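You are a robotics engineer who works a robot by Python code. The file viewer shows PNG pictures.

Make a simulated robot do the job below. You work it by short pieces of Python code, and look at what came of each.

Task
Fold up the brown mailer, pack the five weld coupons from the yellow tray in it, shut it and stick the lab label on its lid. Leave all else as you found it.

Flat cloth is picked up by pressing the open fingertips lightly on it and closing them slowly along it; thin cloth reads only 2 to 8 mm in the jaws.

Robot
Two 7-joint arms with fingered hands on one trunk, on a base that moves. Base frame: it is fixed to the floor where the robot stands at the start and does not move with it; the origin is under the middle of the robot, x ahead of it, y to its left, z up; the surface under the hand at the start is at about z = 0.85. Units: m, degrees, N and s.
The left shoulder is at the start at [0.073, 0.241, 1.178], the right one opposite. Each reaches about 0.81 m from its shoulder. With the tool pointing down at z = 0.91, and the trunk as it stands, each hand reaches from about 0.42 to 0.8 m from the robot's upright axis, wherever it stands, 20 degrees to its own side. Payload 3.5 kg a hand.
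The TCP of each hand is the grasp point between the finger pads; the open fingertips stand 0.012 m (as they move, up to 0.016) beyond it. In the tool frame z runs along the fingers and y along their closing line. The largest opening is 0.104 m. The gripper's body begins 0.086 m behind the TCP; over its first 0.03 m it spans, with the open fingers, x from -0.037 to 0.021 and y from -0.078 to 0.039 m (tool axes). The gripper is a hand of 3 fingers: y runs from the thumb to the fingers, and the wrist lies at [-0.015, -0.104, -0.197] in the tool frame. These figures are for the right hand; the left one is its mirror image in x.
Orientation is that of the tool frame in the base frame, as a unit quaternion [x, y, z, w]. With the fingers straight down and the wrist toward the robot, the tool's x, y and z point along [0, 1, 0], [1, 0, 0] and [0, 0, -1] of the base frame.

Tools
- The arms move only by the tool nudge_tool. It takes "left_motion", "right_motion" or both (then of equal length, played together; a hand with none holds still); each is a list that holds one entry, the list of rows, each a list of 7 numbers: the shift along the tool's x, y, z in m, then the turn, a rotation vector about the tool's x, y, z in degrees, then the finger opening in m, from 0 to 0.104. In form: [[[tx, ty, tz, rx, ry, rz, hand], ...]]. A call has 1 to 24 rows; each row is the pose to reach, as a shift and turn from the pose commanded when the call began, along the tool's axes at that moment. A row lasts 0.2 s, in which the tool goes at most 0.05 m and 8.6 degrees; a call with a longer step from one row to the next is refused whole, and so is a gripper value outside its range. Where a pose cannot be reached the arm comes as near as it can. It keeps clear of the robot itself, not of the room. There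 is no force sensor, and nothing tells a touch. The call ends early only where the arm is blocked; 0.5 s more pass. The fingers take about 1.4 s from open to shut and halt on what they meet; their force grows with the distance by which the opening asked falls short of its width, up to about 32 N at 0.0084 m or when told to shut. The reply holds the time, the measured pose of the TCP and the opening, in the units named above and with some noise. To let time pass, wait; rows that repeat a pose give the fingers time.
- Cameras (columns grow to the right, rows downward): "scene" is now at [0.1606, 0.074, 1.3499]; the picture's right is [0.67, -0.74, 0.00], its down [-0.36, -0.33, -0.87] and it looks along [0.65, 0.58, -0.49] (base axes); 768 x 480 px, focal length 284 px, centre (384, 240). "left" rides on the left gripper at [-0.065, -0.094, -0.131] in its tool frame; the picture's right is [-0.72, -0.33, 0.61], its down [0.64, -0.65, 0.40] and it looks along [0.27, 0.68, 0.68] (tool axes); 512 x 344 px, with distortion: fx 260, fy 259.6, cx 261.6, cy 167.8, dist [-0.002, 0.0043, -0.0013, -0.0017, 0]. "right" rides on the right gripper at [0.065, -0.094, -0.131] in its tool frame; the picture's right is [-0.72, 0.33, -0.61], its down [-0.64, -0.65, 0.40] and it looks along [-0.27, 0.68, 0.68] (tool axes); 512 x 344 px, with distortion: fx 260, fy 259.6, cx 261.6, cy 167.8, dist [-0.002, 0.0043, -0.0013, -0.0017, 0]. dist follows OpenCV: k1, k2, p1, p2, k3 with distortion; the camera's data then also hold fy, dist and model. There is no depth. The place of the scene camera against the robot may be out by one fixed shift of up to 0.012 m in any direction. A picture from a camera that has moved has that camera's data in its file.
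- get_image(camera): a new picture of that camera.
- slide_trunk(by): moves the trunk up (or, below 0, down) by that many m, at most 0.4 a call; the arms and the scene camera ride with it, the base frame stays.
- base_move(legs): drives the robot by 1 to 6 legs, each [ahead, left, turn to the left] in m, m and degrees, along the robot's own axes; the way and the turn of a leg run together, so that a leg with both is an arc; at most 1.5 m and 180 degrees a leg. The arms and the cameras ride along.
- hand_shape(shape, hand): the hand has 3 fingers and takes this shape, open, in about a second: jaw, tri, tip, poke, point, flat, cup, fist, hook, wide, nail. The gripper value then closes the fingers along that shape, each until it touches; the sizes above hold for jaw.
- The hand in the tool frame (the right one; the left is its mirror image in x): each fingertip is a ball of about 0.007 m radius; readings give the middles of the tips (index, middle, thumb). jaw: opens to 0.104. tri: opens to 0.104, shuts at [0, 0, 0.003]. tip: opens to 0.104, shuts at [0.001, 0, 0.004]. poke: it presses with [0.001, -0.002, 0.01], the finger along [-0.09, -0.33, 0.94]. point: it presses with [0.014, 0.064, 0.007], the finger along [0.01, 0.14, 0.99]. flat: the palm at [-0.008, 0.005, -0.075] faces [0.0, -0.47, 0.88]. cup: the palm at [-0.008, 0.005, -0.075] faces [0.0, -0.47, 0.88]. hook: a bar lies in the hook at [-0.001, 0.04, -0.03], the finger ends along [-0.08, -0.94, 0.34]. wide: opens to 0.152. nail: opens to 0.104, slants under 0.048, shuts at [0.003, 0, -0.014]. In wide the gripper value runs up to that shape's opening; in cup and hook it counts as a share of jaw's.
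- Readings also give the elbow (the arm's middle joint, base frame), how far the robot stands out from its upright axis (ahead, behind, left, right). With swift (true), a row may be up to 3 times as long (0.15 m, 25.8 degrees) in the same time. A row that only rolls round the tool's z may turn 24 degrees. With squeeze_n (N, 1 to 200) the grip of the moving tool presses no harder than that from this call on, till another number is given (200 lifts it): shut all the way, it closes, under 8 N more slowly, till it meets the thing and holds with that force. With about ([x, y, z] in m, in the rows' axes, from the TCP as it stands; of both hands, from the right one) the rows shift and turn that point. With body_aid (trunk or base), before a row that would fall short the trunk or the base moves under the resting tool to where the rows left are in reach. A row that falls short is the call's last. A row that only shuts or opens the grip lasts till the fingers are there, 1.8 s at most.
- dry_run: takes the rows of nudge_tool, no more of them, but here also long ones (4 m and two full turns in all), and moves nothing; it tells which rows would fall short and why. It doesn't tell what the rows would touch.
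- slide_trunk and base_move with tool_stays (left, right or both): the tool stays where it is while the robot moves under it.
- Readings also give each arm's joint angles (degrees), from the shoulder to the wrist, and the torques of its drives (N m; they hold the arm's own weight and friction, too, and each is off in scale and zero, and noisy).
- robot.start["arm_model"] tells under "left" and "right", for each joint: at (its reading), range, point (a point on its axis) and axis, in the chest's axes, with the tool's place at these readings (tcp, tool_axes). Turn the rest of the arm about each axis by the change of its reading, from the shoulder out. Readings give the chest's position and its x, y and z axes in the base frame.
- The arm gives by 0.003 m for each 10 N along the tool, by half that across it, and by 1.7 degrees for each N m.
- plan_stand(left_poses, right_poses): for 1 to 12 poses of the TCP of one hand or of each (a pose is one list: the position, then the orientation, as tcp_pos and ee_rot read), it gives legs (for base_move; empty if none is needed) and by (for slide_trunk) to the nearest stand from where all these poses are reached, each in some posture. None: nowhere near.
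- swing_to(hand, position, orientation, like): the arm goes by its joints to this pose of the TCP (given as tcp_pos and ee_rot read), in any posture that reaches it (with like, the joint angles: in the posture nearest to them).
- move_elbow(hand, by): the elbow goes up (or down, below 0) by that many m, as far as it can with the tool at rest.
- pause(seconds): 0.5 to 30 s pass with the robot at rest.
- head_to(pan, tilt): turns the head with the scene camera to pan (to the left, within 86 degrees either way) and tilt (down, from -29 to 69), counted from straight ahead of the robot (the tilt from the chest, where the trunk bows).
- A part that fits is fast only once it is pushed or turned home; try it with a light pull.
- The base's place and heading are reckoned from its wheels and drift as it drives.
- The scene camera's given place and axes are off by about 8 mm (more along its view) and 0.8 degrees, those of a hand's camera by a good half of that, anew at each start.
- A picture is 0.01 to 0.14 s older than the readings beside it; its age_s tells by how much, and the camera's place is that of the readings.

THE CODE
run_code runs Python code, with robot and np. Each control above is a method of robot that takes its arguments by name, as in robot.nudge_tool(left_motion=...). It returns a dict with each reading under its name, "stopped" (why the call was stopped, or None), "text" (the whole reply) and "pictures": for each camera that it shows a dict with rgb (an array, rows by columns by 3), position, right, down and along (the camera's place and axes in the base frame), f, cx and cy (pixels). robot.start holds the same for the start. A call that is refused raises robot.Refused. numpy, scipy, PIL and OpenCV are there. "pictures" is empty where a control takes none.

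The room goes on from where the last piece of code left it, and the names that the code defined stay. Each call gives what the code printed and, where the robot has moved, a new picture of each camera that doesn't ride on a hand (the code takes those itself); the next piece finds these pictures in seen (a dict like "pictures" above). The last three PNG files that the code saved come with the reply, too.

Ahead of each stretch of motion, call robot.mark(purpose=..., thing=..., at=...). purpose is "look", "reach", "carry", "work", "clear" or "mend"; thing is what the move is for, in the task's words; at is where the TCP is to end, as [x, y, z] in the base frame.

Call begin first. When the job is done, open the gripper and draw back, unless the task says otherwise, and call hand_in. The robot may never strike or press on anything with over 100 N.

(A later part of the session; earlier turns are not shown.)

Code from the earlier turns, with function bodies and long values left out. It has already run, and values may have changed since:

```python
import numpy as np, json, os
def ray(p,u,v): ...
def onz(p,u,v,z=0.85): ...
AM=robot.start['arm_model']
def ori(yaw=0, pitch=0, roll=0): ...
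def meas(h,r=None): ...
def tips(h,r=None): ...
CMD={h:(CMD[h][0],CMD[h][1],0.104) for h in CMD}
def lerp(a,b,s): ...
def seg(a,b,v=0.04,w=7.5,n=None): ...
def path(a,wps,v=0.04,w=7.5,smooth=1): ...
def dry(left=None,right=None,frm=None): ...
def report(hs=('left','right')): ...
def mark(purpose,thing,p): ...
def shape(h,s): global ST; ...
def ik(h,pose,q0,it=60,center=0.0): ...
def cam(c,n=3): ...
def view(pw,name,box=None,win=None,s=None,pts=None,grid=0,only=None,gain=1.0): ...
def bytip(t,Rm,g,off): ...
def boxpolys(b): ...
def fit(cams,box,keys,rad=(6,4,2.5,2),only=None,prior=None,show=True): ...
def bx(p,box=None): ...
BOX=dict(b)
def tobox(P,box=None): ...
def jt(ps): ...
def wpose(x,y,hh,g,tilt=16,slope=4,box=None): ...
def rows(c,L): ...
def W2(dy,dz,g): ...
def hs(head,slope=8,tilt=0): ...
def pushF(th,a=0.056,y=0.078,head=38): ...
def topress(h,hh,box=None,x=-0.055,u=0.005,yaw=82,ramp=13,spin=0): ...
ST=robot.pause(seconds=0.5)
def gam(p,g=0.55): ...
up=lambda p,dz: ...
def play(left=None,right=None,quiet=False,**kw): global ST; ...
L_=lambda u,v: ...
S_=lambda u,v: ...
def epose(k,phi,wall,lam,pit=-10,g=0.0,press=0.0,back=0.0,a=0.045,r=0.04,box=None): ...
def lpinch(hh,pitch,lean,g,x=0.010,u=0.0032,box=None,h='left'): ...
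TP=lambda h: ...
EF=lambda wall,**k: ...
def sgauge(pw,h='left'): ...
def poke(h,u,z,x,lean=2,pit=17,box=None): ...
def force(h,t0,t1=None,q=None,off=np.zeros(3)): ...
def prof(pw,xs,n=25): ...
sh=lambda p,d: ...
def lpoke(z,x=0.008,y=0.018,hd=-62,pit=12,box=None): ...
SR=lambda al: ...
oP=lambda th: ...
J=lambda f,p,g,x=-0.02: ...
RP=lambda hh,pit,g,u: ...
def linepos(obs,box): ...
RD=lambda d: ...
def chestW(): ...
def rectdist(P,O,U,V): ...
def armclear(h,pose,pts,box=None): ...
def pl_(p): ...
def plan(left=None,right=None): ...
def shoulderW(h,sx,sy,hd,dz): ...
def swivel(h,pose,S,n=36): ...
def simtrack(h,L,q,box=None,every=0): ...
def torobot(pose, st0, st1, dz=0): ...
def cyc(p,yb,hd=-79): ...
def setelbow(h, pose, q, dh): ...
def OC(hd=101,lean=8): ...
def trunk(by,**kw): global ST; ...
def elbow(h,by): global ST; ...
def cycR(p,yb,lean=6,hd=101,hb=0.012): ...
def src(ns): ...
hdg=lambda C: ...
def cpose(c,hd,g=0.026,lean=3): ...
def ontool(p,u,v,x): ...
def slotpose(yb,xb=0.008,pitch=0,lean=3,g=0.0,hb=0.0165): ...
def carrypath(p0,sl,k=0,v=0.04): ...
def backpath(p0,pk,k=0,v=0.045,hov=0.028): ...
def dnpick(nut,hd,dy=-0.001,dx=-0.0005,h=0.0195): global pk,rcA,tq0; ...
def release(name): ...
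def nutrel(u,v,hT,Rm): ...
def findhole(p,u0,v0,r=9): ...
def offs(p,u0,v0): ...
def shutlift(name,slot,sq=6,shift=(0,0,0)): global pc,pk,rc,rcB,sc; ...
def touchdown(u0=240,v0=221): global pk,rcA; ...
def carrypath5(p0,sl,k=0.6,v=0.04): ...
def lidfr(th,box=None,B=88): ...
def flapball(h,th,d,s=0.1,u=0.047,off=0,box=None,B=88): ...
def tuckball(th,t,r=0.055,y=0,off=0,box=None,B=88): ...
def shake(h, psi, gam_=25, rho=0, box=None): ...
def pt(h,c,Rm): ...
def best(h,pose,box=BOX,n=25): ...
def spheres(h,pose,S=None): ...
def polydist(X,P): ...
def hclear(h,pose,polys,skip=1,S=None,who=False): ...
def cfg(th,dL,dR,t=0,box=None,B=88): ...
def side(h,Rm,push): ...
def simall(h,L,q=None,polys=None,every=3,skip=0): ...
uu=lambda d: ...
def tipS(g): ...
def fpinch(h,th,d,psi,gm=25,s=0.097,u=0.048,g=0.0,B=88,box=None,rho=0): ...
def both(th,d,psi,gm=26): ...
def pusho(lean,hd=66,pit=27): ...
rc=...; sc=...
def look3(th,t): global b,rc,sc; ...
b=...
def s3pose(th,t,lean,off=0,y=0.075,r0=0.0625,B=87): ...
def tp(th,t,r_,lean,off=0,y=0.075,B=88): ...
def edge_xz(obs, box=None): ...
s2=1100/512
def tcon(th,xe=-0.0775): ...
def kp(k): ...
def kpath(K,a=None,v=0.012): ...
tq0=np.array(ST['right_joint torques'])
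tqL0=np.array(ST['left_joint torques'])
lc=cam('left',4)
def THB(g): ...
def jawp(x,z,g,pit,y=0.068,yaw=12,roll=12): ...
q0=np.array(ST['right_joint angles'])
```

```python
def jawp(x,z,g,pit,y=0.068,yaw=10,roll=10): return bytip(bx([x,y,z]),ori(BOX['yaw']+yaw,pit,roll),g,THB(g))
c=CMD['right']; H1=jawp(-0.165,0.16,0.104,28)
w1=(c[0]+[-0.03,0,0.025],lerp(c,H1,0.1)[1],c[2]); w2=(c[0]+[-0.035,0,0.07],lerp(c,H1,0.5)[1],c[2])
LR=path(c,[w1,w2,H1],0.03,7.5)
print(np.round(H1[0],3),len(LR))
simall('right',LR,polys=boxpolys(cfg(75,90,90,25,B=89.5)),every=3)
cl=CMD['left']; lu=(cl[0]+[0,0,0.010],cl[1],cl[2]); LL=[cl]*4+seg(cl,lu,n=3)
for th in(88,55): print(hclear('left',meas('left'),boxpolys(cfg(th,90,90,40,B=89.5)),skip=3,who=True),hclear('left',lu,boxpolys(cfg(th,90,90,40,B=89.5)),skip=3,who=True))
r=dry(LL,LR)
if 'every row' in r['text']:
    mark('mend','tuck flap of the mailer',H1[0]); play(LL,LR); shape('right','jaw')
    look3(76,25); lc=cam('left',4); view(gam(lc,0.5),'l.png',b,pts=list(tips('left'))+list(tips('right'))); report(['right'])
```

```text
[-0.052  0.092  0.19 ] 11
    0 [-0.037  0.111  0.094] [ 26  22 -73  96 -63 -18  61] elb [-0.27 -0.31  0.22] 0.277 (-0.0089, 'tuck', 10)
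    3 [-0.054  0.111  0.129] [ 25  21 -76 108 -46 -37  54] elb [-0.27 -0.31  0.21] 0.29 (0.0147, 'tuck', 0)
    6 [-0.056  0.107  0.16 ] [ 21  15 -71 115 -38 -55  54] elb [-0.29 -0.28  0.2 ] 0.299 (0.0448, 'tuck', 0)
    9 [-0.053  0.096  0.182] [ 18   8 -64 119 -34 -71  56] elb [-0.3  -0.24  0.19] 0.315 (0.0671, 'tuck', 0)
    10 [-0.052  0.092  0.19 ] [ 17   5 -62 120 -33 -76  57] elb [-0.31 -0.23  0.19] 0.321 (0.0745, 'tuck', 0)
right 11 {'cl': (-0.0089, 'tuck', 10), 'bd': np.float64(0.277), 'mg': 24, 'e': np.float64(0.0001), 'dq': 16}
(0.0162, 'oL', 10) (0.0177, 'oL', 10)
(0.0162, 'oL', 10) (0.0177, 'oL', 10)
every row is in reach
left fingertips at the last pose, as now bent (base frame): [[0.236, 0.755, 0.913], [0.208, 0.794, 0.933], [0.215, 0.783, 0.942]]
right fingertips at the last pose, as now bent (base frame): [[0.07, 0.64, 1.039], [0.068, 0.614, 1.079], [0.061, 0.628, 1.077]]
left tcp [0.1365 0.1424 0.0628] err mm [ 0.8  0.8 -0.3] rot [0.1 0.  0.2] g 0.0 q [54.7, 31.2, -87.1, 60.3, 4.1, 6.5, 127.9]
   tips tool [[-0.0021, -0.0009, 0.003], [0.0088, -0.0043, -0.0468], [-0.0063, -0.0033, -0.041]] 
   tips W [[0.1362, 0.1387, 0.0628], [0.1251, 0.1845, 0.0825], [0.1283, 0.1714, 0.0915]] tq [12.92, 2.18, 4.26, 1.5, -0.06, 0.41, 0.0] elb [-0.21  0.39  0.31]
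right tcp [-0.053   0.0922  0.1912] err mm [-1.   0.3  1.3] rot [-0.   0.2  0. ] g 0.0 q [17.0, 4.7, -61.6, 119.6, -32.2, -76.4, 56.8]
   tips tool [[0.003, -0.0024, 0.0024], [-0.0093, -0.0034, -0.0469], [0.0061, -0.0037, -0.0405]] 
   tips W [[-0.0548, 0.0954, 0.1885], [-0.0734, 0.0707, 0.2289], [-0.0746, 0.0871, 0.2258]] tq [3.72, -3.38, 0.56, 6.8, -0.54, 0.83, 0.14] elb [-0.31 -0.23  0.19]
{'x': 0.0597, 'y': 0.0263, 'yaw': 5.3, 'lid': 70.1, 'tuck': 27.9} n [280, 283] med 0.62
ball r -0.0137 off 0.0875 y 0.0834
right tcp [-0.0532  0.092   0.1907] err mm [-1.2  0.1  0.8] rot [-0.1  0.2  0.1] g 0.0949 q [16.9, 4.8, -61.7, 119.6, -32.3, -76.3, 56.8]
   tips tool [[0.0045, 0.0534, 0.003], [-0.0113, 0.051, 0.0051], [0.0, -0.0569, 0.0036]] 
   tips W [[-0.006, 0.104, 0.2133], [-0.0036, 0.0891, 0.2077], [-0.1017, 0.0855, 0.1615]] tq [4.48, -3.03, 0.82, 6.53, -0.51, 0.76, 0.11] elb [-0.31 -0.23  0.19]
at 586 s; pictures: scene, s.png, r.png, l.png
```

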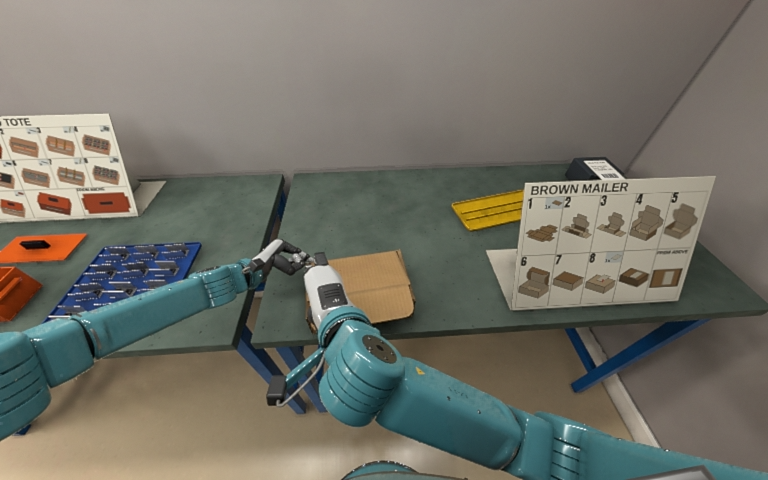

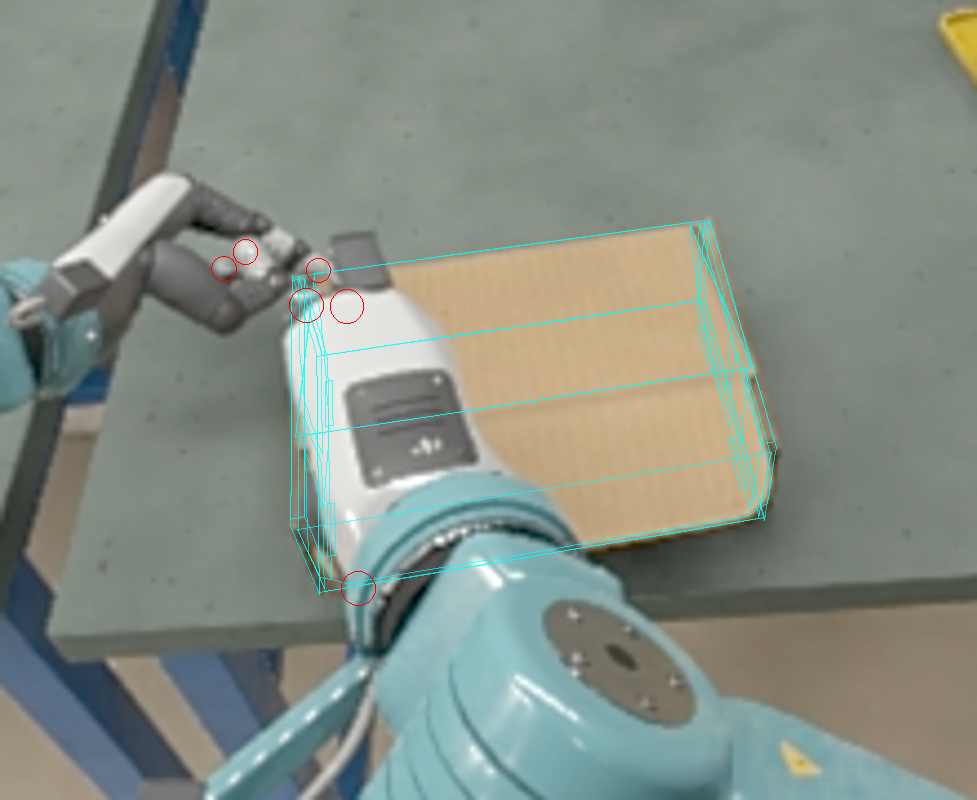

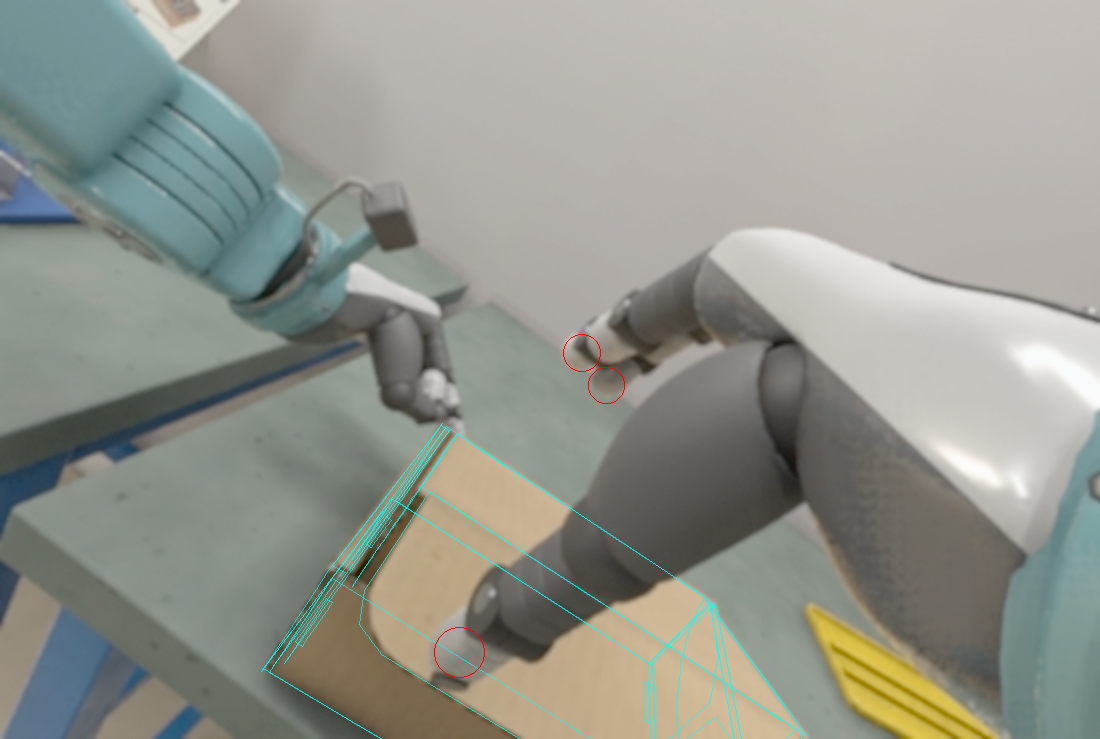

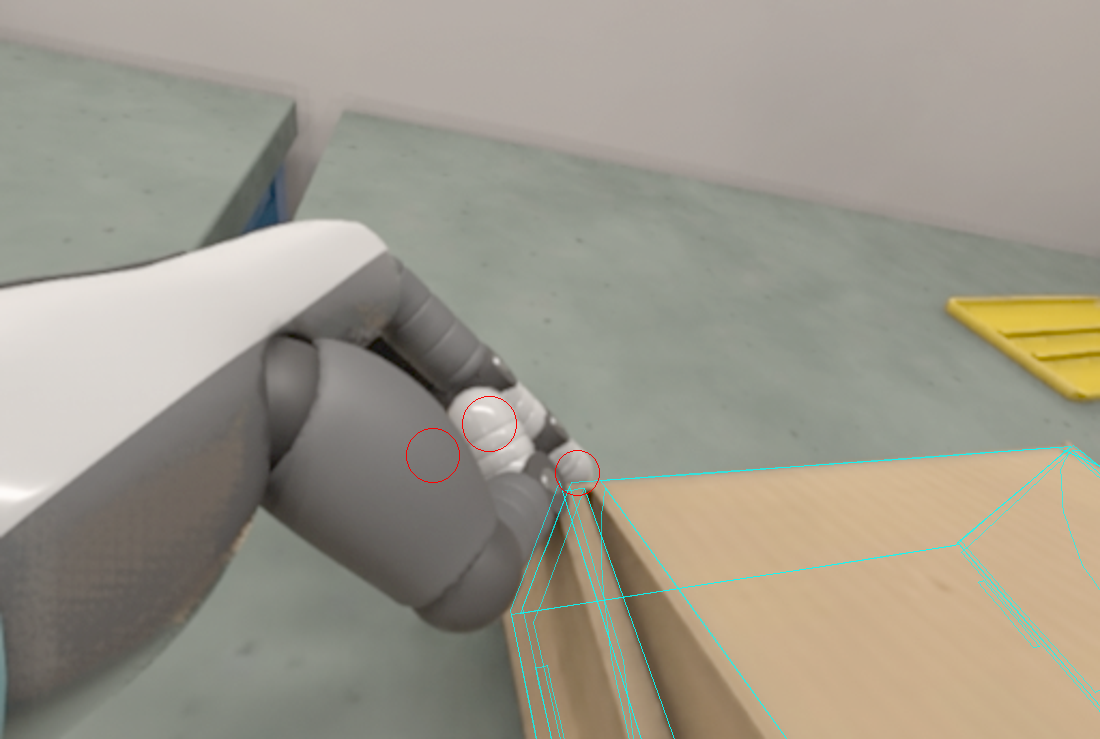

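```python
b3=fit([sc,rc,lc],b,['x','y','yaw','lid','tuck','F','B'],rad=(3,2.5,2))
p,Rm,g=meas('right')
def tool_on_x(c,u,v,x0=0):
    o,d=ray(c,u,v); o=Rm.T@(o-p); d=Rm.T@d; k=(x0-o[0])/d[0]; return np.round(o+k*d,4),k
for nm,u,v in(('ball',459,652),('ip',510,615),('mid',555,580),('mcp',612,548),('then',690,470),('base',790,410)):
    print(nm,tool_on_x(rc,u/s2,v/s2))
view(gam(rc,0.5),'r.png',None,win=(160,130,400,344),pts=list(tips('right')),grid=20)
print(tobox(tips('left'),b3))
Hb,es,en=lidfr(69.6,B=89.5); print(Hb+0.144*es, Hb+0.144*es+0.0695*(np.cos(np.radians(28))*es+np.sin(np.radians(28))*en))
```

```text
{'x': 0.0601, 'y': 0.0267, 'yaw': 5.5, 'lid': 69.5, 'tuck': 27.4, 'F': 85.2, 'B': 90.0} n [277, 283, 79] med 0.5
ball (array([ 0.    , -0.0567,  0.0041]), np.float64(0.1580581741846243))
ip (array([ 0.    , -0.049 , -0.0133]), np.float64(0.14534853430590472))
mid (array([ 0.   , -0.042, -0.027]), np.float64(0.1366843540846323))
mcp (array([ 0.    , -0.0373, -0.0444]), np.float64(0.1256328514126345))
then (array([ 0.    , -0.0225, -0.0628]), np.float64(0.1214819804926171))
base (array([ 0.    , -0.0161, -0.0859]), np.float64(0.1137833469732908))
[[0.08645445 0.10397999 0.06279314]
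 [0.07982728 0.15064514 0.08251254]
 [0.08175148 0.13731792 0.091531  ]]
[-0.06057546  0.          0.12469157] [-0.12946494  0.          0.11549975]
at 586 s; pictures: r.png
```

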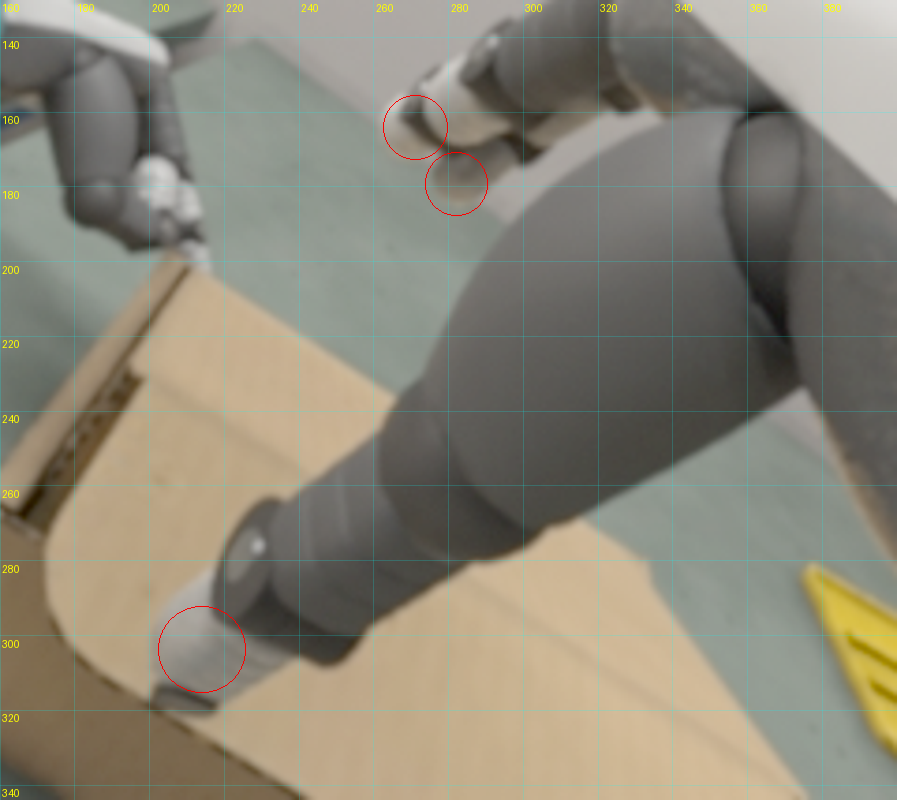

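```python
BOX.update(x=0.060,y=0.0266,yaw=5.4)
def THB(g): return np.array([0,-g/2-0.008,0.003])
def jawp(x,z,g,pit,y=0.072,yaw=8,roll=8): return bytip(bx([x,y,z]),ori(BOX['yaw']+yaw,pit,roll),g,THB(g))
def jtips(P): return P[0]+np.array([[0.0055,P[2]/2+0.007,0.003],[-0.011,P[2]/2+0.007,0.0045],THB(P[2])])@P[1].T
def solve(ex,ez,L2=0.0675):
    d=np.hypot(0.0744-ex,ez-0.0745); t=np.arccos(np.clip((d*d-0.144**2-L2**2)/(2*0.144*L2),-1,1))
    return 90-np.degrees(np.arctan2(ez-0.0745,0.0744-ex)+np.arcsin(L2*np.sin(t)/d)),np.degrees(t)
wp=[jawp(-0.152,0.125,0.094,26),jawp(-0.146,0.107,0.092,25),jawp(-0.134,0.105,0.092,25),jawp(-0.118,0.093,0.092,26),jawp(-0.10,0.088,0.092,27),jawp(-0.085,0.087,0.092,27)]
LR=path(CMD['right'],wp[:2],0.02,7.5,smooth=0)+path(wp[1],wp[2:],0.008,7.5,smooth=1)
for P in LR:
    T=tobox(jtips(P)); th,t=solve(max(-0.128,T[2,0]+0.0105),T[2,2]+0.0095) if T[2,0]>-0.138 else (69.5,28)
    pl=boxpolys(cfg(th,90,90,t,B=89.5)); print(np.round(T[2],3),round(th),round(t),np.round(polydist(jtips(P)[:2],pl['lid'])-0.0085,3),np.round(polydist(jtips(P)[:2],pl['tuck'])-0.0085,3),np.round(T[:2,1],3))
r=dry(right=LR)
```

```text
[-0.155  0.073  0.142] 70 28 [0.061 0.058] [0.061 0.058] [0.084 0.068]
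[-0.152  0.072  0.125] 70 28 [0.04  0.037] [0.04  0.037] [0.084 0.069]
[-0.149  0.072  0.116] 70 28 [0.03  0.027] [0.03  0.027] [0.085 0.069]
[-0.146  0.072  0.107] 70 28 [0.021 0.019] [0.021 0.019] [0.085 0.069]
[-0.14   0.072  0.106] 70 28 [0.022 0.02 ] [0.023 0.022] [0.085 0.069]
[-0.134  0.072  0.104] 67 37 [0.017 0.015] [0.02  0.019] [0.085 0.069]
[-0.129  0.072  0.101] 65 48 [0.011 0.009] [0.017 0.018] [0.085 0.069]
[-0.123  0.072  0.097] 63 56 [0.007 0.005] [0.018 0.021] [0.084 0.069]
[-0.118  0.072  0.094] 62 64 [0.004 0.002] [0.022 0.025] [0.084 0.068]
[-0.112  0.072  0.091] 60 71 [0.003 0.001] [0.026 0.03 ] [0.084 0.068]
[-0.106  0.072  0.09 ] 59 78 [0.002 0.001] [0.031 0.035] [0.084 0.068]
[-0.1    0.072  0.088] 58 84 [0.002 0.001] [0.036 0.04 ] [0.084 0.068]
[-0.093  0.072  0.088] 57 91 [0.003 0.002] [0.042 0.046] [0.084 0.068]
[-0.085  0.072  0.087] 55 98 [0.005 0.004] [0.049 0.053] [0.084 0.068]
every row is in reach
right fingertips at the last pose, as now bent (base frame): [[0.178, 0.702, 0.987], [0.188, 0.69, 0.985], [0.095, 0.645, 0.937]]
at 586 s; pictures: scene
```

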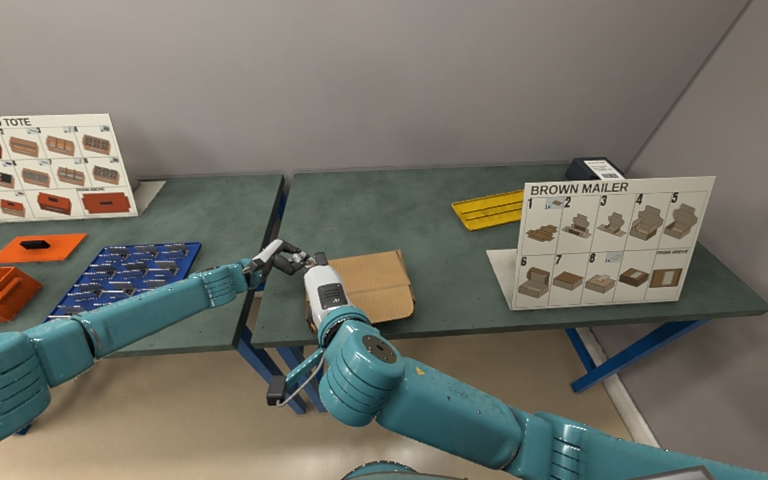

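```python
wp=[jawp(-0.152,0.125,0.094,27),jawp(-0.146,0.107,0.092,27),jawp(-0.128,0.105,0.092,28),jawp(-0.112,0.095,0.092,29),jawp(-0.097,0.090,0.092,30),jawp(-0.085,0.088,0.092,30)]
LR=path(CMD['right'],wp[:2],0.02,7.5,smooth=0)+path(wp[1],wp[2:],0.008,7.5,smooth=1)
tq0=np.array(ST['right_joint torques']); tqL0=np.array(ST['left_joint torques'])
mark('work','tuck flap of the mailer',LR[-1][0]); play(right=LR); report(['left'])
def look4(th,t,keys=('x','y','yaw','lid','tuck')):
    global sc,rc,lc,b
    sc=cam('scene',5); rc=cam('right',4); lc=cam('left',4)
    b=fit([sc,rc,lc],cfg(th,90,90,t,B=90),list(keys),rad=(7,5,4,2.5,2))
    print('tips box',np.round(tobox(tips('right'),b),4).tolist(),'L',np.round(tobox(tips('left')[0],b),4))
    Hb,es,en=lidfr(b['lid'],B=90); t_=np.radians(b['tuck']); print('edge',np.round(Hb+0.144*es+0.0675*(np.cos(t_)*es+np.sin(t_)*en),4))
    view(gam(sc,0.6),'s.png',b,win=(240,200,460,380),pts=list(tips('right'))+list(tips('left')))
    view(gam(rc,0.5),'r.png',b,pts=list(tips('right')),only=['lid','tuck','F','oL']); view(gam(lc,0.5),'l.png',b,pts=list(tips('left'))+list(tips('right')),only=['lid','tuck','F','oL'])
BOX.update(x=0.069); look4(58,85)
```

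```text
right tcp [0.0129 0.0956 0.1185] err mm [-0.6 -1.1  1.2] rot [0.  0.4 0.1] g 0.0924 q [21.0, 5.2, -60.0, 99.0, -34.2, -59.8, 66.5]
   tips tool [[0.0059, 0.0526, 0.0038], [-0.0102, 0.0531, 0.0039], [-0.0012, -0.0538, 0.0036]] 
   tips W [[0.0586, 0.1093, 0.1418], [0.0628, 0.0939, 0.1397], [-0.0315, 0.0881, 0.0889]] tq [6.41, -3.0, 2.94, 6.55, -0.88, 0.88, 0.19] elb [-0.28 -0.23  0.2 ]
left tcp [0.1373 0.1439 0.0634] err mm [1.6 2.3 0.3] rot [ 0.1 -0.1  0.2] g 0.0 q [54.9, 31.3, -87.3, 60.3, 4.2, 6.5, 128.1]
   tips tool [[-0.0014, 0.0011, 0.0037], [0.0088, -0.0043, -0.0468], [-0.0063, -0.0033, -0.041]] 
   tips W [[0.139, 0.1403, 0.0624], [0.1259, 0.186, 0.0831], [0.1291, 0.1729, 0.0921]] tq [10.17, 1.65, 2.96, 2.5, -0.18, 0.95, -0.1] elb [-0.21  0.39  0.31]
{'x': 0.0743, 'y': 0.0257, 'yaw': 5.4, 'lid': 57.9, 'tuck': 80.4} n [321, 210, 103] med 0.59
tips box [[-0.0078, 0.0847, 0.1418], [-0.0051, 0.069, 0.1397], [-0.0995, 0.0721, 0.0889]] L [0.0752 0.108  0.0624]
edge [-0.0932  0.      0.1007]
at 589 s; pictures: scene, s.png, r.png, l.png
```

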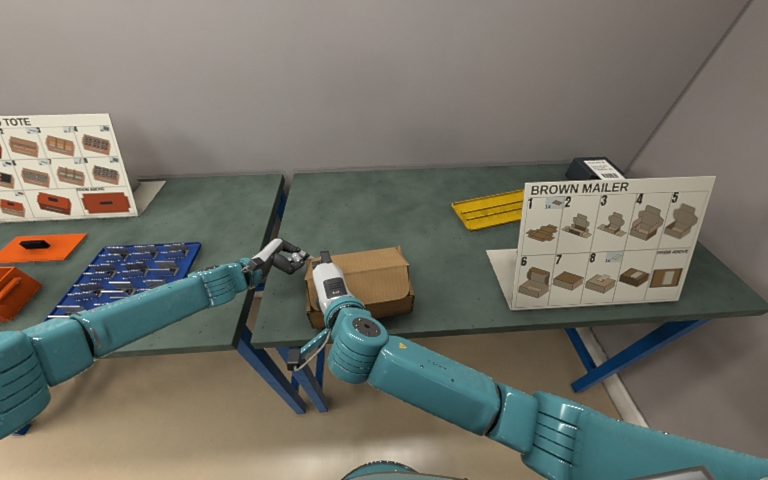

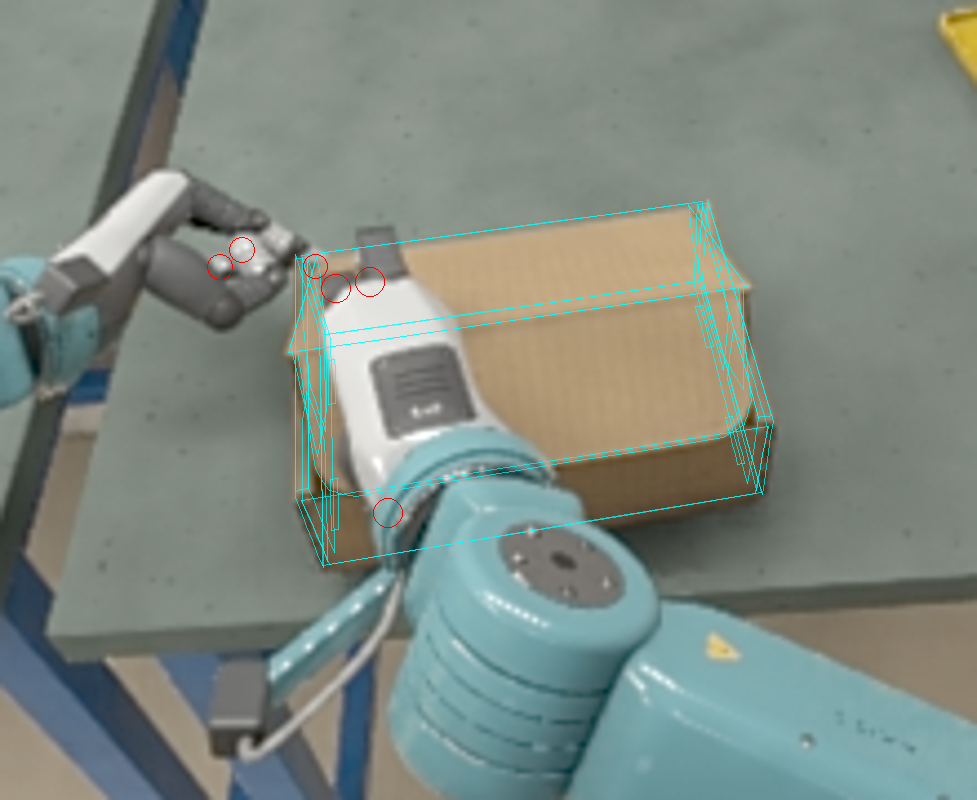

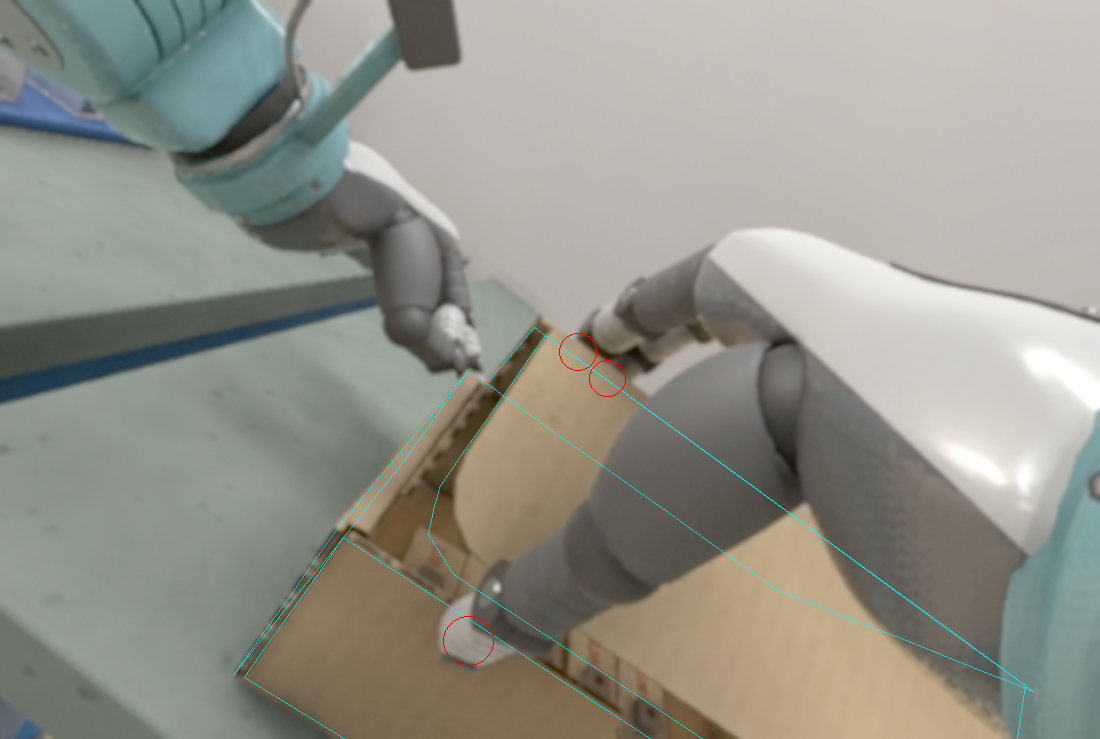

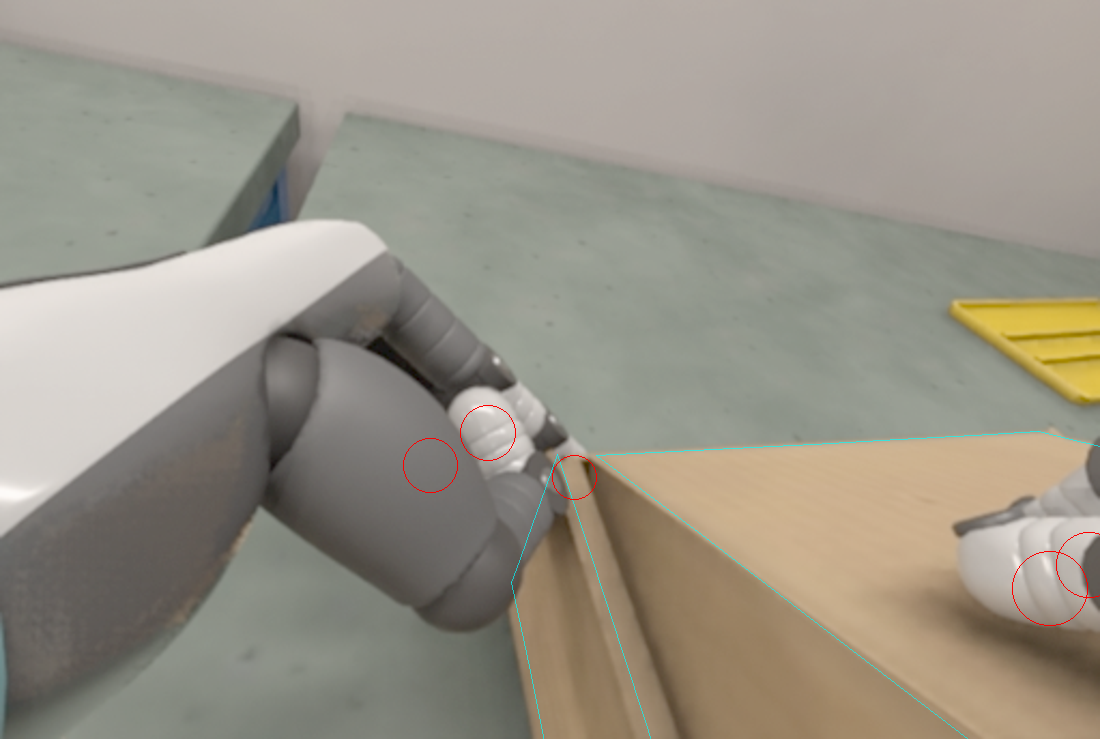

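```python
res=[]
for th,t,tl in((56,90,0),(58,90,-2),(60,92,-4),(58,86,-2)):
    bb_=dict(cfg(th,90,90,t,B=90),x=0.068,y=0.026,yaw=5.4,tilt=tl,fx=0.14,roll=0.01)
    res.append(fit([sc,rc,lc],bb_,['x','y','yaw','lid','tuck','tilt','F'],rad=(6,4,2.5,2)))
b=res[1]
view(gam(sc,0.6),'s.png',b,win=(280,230,440,350),only=['lid','tuck','F','oL','oR'])
view(gam(rc,0.5),'r.png',b,win=(90,130,400,344),pts=list(tips('right')),only=['lid','tuck','F','oL']); view(gam(lc,0.5),'l.png',b,pts=list(tips('left'))+list(tips('right')),only=['lid','tuck','F','oL'])
```

```text
{'x': 0.0715, 'y': 0.025, 'yaw': 5.2, 'lid': 54.2, 'tuck': 82.1, 'tilt': 1.7, 'F': 90.5} n [338, 198, 53] med 0.49
{'x': 0.0763, 'y': 0.0255, 'yaw': 5.2, 'lid': 55.7, 'tuck': 62.6, 'tilt': 1.9, 'F': 91.7} n [282, 225, 101] med 0.64
{'x': 0.0762, 'y': 0.0255, 'yaw': 5.2, 'lid': 55.9, 'tuck': 62.9, 'tilt': 1.7, 'F': 91.4} n [281, 224, 101] med 0.59
{'x': 0.0762, 'y': 0.0254, 'yaw': 5.2, 'lid': 56.1, 'tuck': 80.0, 'tilt': 1.7, 'F': 91.5} n [300, 219, 98] med 0.59
at 589 s; pictures: s.png, r.png, l.png
```

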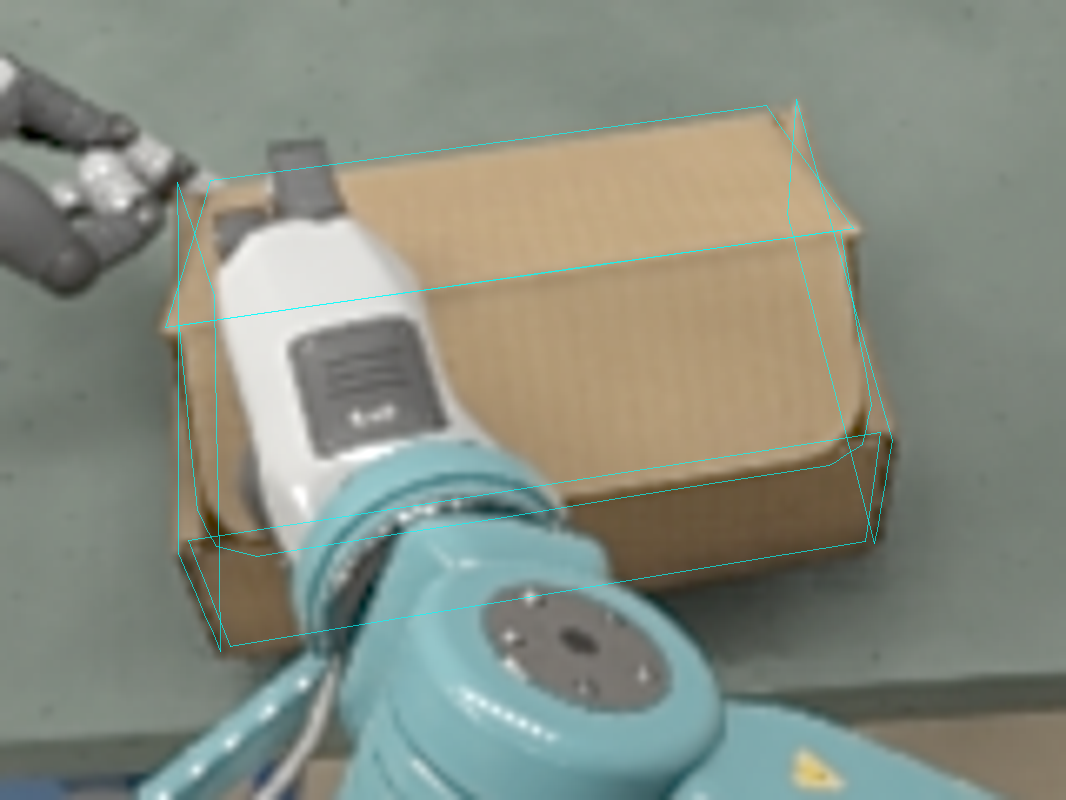

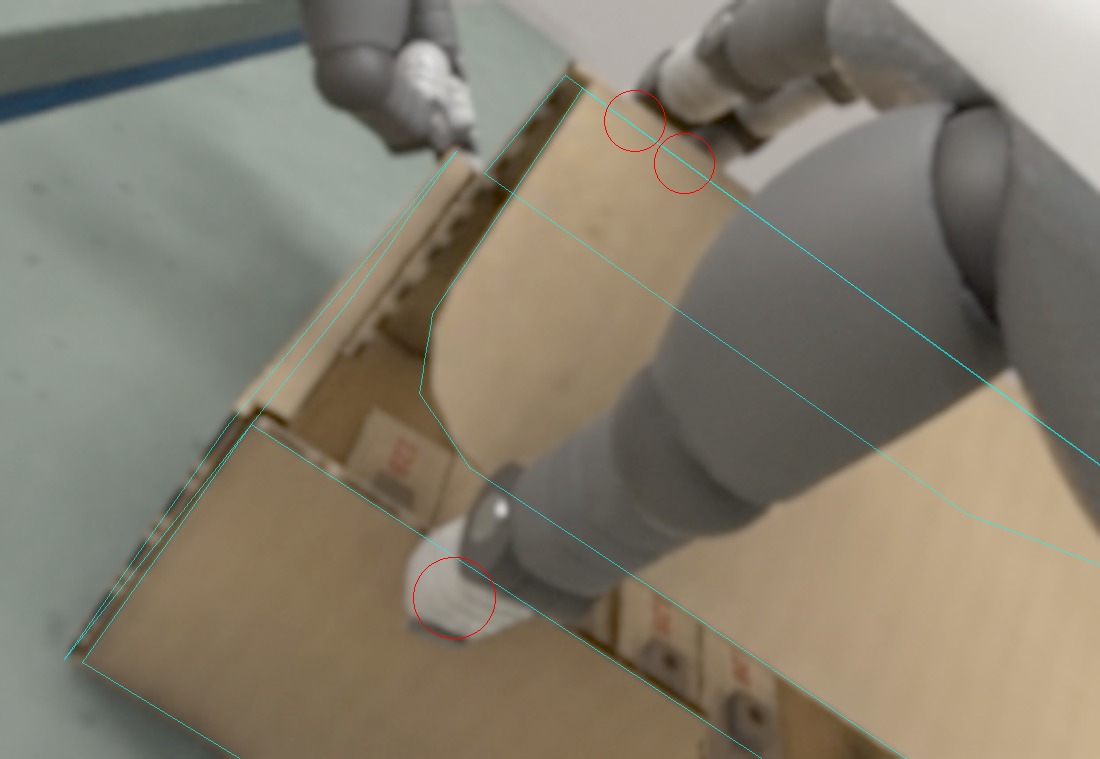

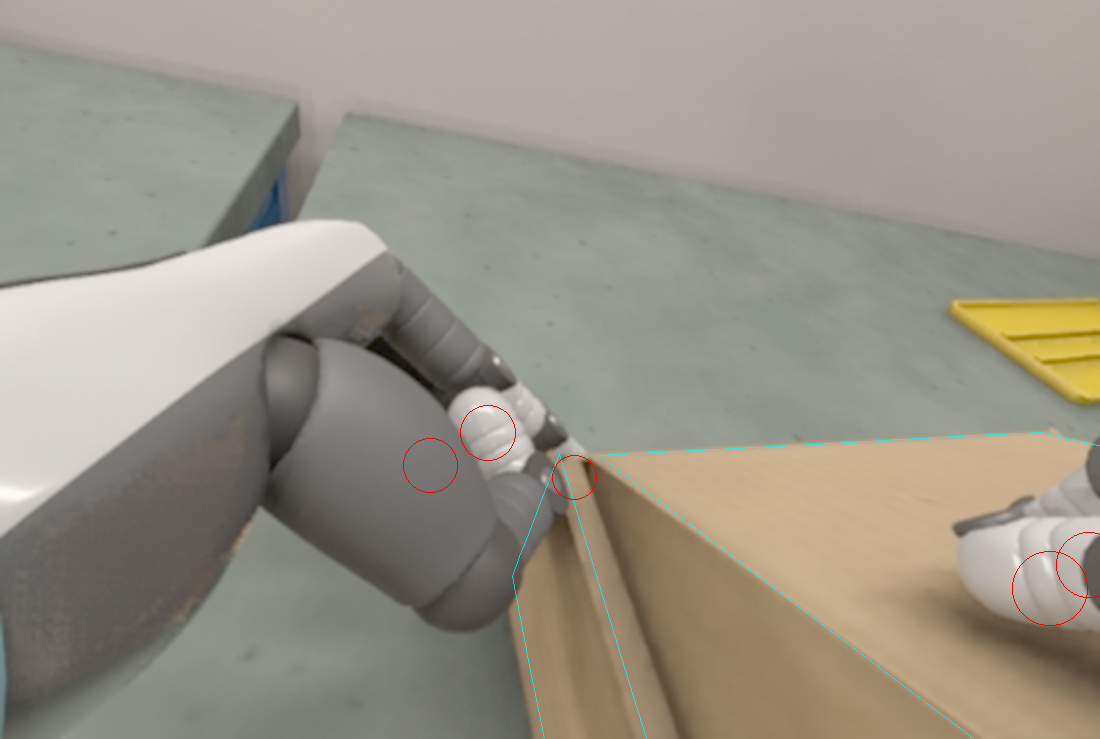

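```python
view(gam(sc,0.7),'s.png',None,win=(355,270,425,320),grid=5)
view(gam(rc,0.5),'r.png',None,win=(190,220,370,344),grid=10)
bb_=dict(cfg(56,90,90,86,B=90),x=0.071,y=0.0255,yaw=5.2)
for cs in([sc],[rc],[lc]): fit(cs,bb_,['x','y','lid'],rad=(4,2.5,2),only=['lid','F','oL','oR','sL','sR'])
print(tobox(sc['position'],bb_),tobox(rc['position'],bb_))
```

```text
{'x': 0.0704, 'y': 0.025, 'lid': 56.4} n [198] med 0.31
{'x': 0.0746, 'y': 0.0259, 'lid': 56.1} n [109] med 0.64
{'x': 0.0744, 'y': 0.0265, 'lid': 57.5} n [52] med 0.23
[-0.39223888  0.01021605  0.61456896] [-0.20769553  0.10753978  0.19692843]
at 589 s; pictures: s.png, r.png
```

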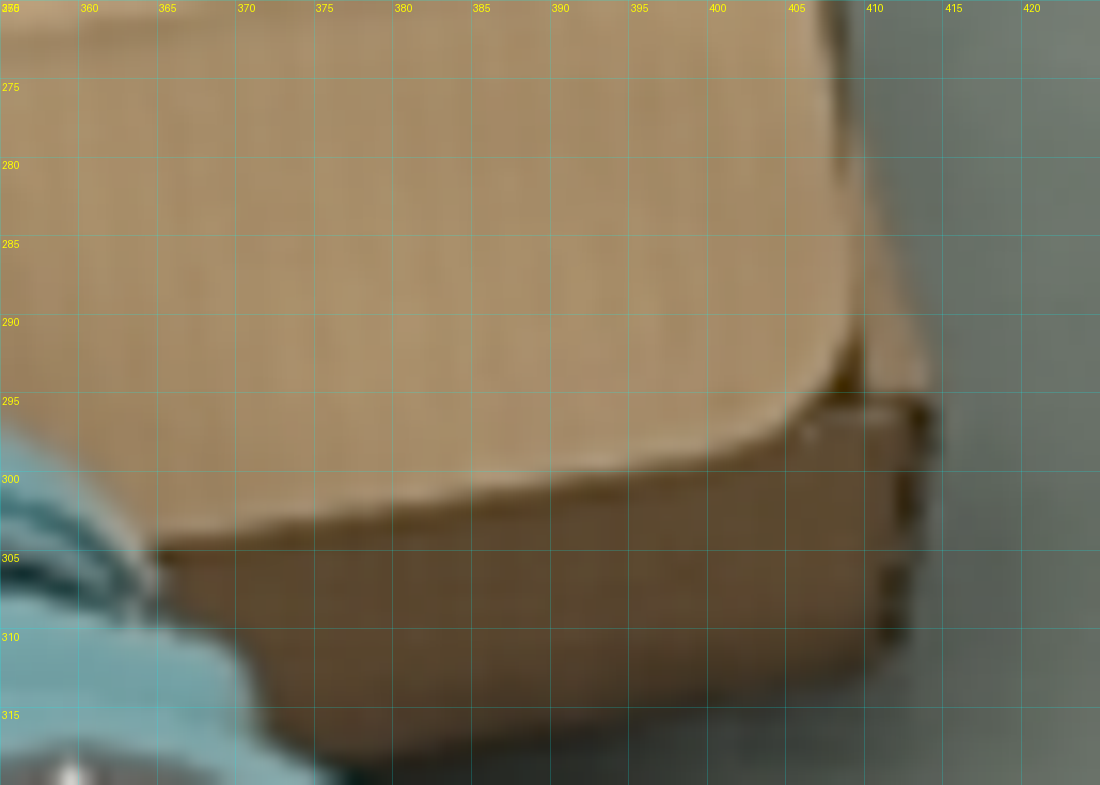

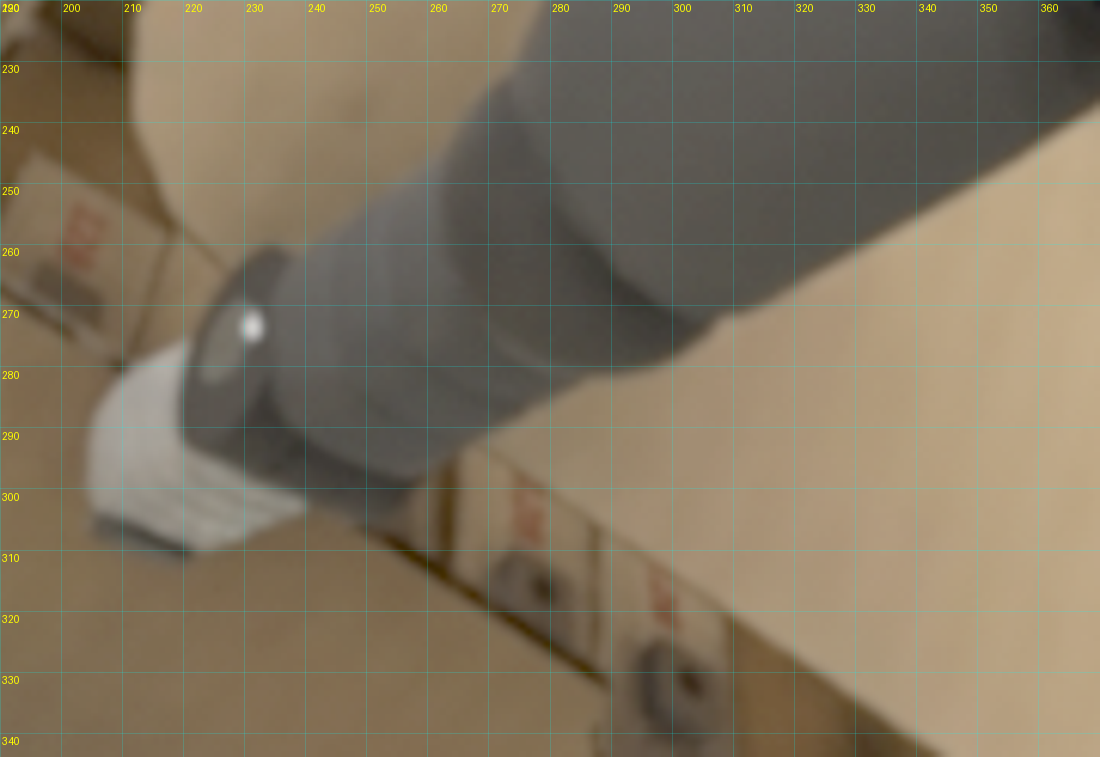

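```python
bs=dict(bb_,x=0.0704,y=0.025); br=dict(bb_,x=0.0746,y=0.0259)
def line2(p,u,v,box):
    P1=tobox(onz(p,u,v,0.0),box); P0=tobox(p['position'],box); d=(P1-P0)[[0,2]]; d/=np.linalg.norm(d); n=np.array([-d[1],d[0]]); return n,n@P0[[0,2]]
def isect(*ls): return np.linalg.lstsq(np.array([l[0] for l in ls]),np.array([l[1] for l in ls]),rcond=None)[0]
E=isect(line2(sc,385,301.4,bs),line2(rc,309,319.5,br)); print('edge',E,solve(*E))
n,c=line2(rc,275,323.5,br); print('wall top x at z=.0737',(c-n[1]*0.0737)/n[0])
Hb,es,en=lidfr(56.3,B=90); C=(Hb+0.144*es)[[0,2]]; v=E-C; print(C,np.linalg.norm(v),np.degrees(np.arctan2(-v[0],v[1]))-56.3)
print(tobox(tips('right'),br),force('right',tq0),force('left',tqL0))
```

```text
edge [-0.09447572  0.10591626] (np.float64(56.90366018627908), np.float64(77.48141790955697))
wall top x at z=.0737 -0.07568009386030117
[-0.04605139  0.1543976 ] 0.06852266422365402 78.73370525018437
[[-0.00835932  0.08451148  0.14181311]
 [-0.00558448  0.06878491  0.13970472]
 [-0.10002643  0.07154762  0.08889345]] (array([5.3, 0.6, 0.5]), array([ 0.2,  0.2, -0.4, -0.1, -0.3, -0. , -0.1])) (array([-5. , -0.6, -0.5]), array([ 0.2,  0. , -0.3,  0. , -0.1, -0. , -0. ]))
at 589 s; pictures: none, as the robot has not moved
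```

```python
from scipy.optimize import brentq
BOX.update(x=0.0745,y=0.0258,yaw=5.2)
def foff(P,th):
    Hb,es,en=lidfr(th,B=90); T=tobox(jtips(P))[:2]-Hb; return (T@-en).min(),(T@es).min()
def jaw2(x,z,g,th,off=0.0075):
    pit=brentq(lambda p:foff(jawp(x,z,g,p),th)[0]-off,-10,th-8); return jawp(x,z,g,pit),pit
ks=[(-0.094,0.088,0.092,56.5,0.009),(-0.088,0.0875,0.088,56.5,0.008),(-0.082,0.087,0.084,56.5,0.0075),(-0.077,0.087,0.08,56.5,0.007),(-0.072,0.087,0.08,56.5,0.007)]
LR=[]
for k in ks:
    P,pit=jaw2(*k); LR.append(P); print(k,round(pit,1),np.round(foff(P,k[3]),4))
print(np.round(tobox(jtips(CMD['right'])),4))
LR=path(CMD['right'],LR,0.006,4,smooth=0)
mark('work','tuck flap of the mailer',LR[-1][0]); play(right=LR); print(force('right',tq0),force('left',tqL0))
look4(56.5,103)
```

```text
(-0.094, 0.088, 0.092, 56.5, 0.009) 25.7 [0.009 0.089]
(-0.088, 0.0875, 0.088, 56.5, 0.008) 25.2 [0.008  0.0851]
(-0.082, 0.087, 0.084, 56.5, 0.0075) 25.3 [0.0075 0.0819]
(-0.077, 0.087, 0.08, 56.5, 0.007) 25.4 [0.007 0.08 ]
(-0.072, 0.087, 0.08, 56.5, 0.007) 22.4 [0.007  0.0718]
[[-0.0076  0.0851  0.1417]
 [-0.0046  0.0692  0.1382]
 [-0.0996  0.0738  0.088 ]]
right tcp [0.0367 0.098  0.109 ] err mm [-2.4  0.   1.1] rot [ 0.3 -0.1  0.2] g 0.0901 q [26.3, 3.2, -56.9, 93.5, -21.9, -60.8, 60.4]
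   tips tool [[0.0068, 0.0497, 0.0052], [-0.0107, 0.0512, 0.004], [0.0001, -0.0506, 0.004]] 
   tips W [[0.0821, 0.1137, 0.1241], [0.0871, 0.0968, 0.1233], [-0.0081, 0.0908, 0.0861]] tq [7.23, -3.94, 2.67, 6.21, -0.53, 0.7, 0.11] elb [-0.26 -0.22  0.21]
(array([ 8.3,  4. , -1.1]), array([-0.1,  0.4, -0.4,  0.1, -0.6,  0.8,  0.1])) (array([-4. , -0.4,  0.7]), array([ 0.2, -0. , -0.3, -0.1,  0. ,  0.1, -0. ]))
{'x': 0.0692, 'y': 0.0257, 'yaw': 6.1, 'lid': 51.6, 'tuck': 90.3} n [271, 179, 70] med 0.57
tips box [[0.0222, 0.0861, 0.1241], [0.0254, 0.0688, 0.1233], [-0.0699, 0.073, 0.0861]] L [0.0815 0.1053 0.0622]
edge [-0.0807  0.      0.1109]
at 591 s; pictures: scene, s.png, r.png, l.png
```

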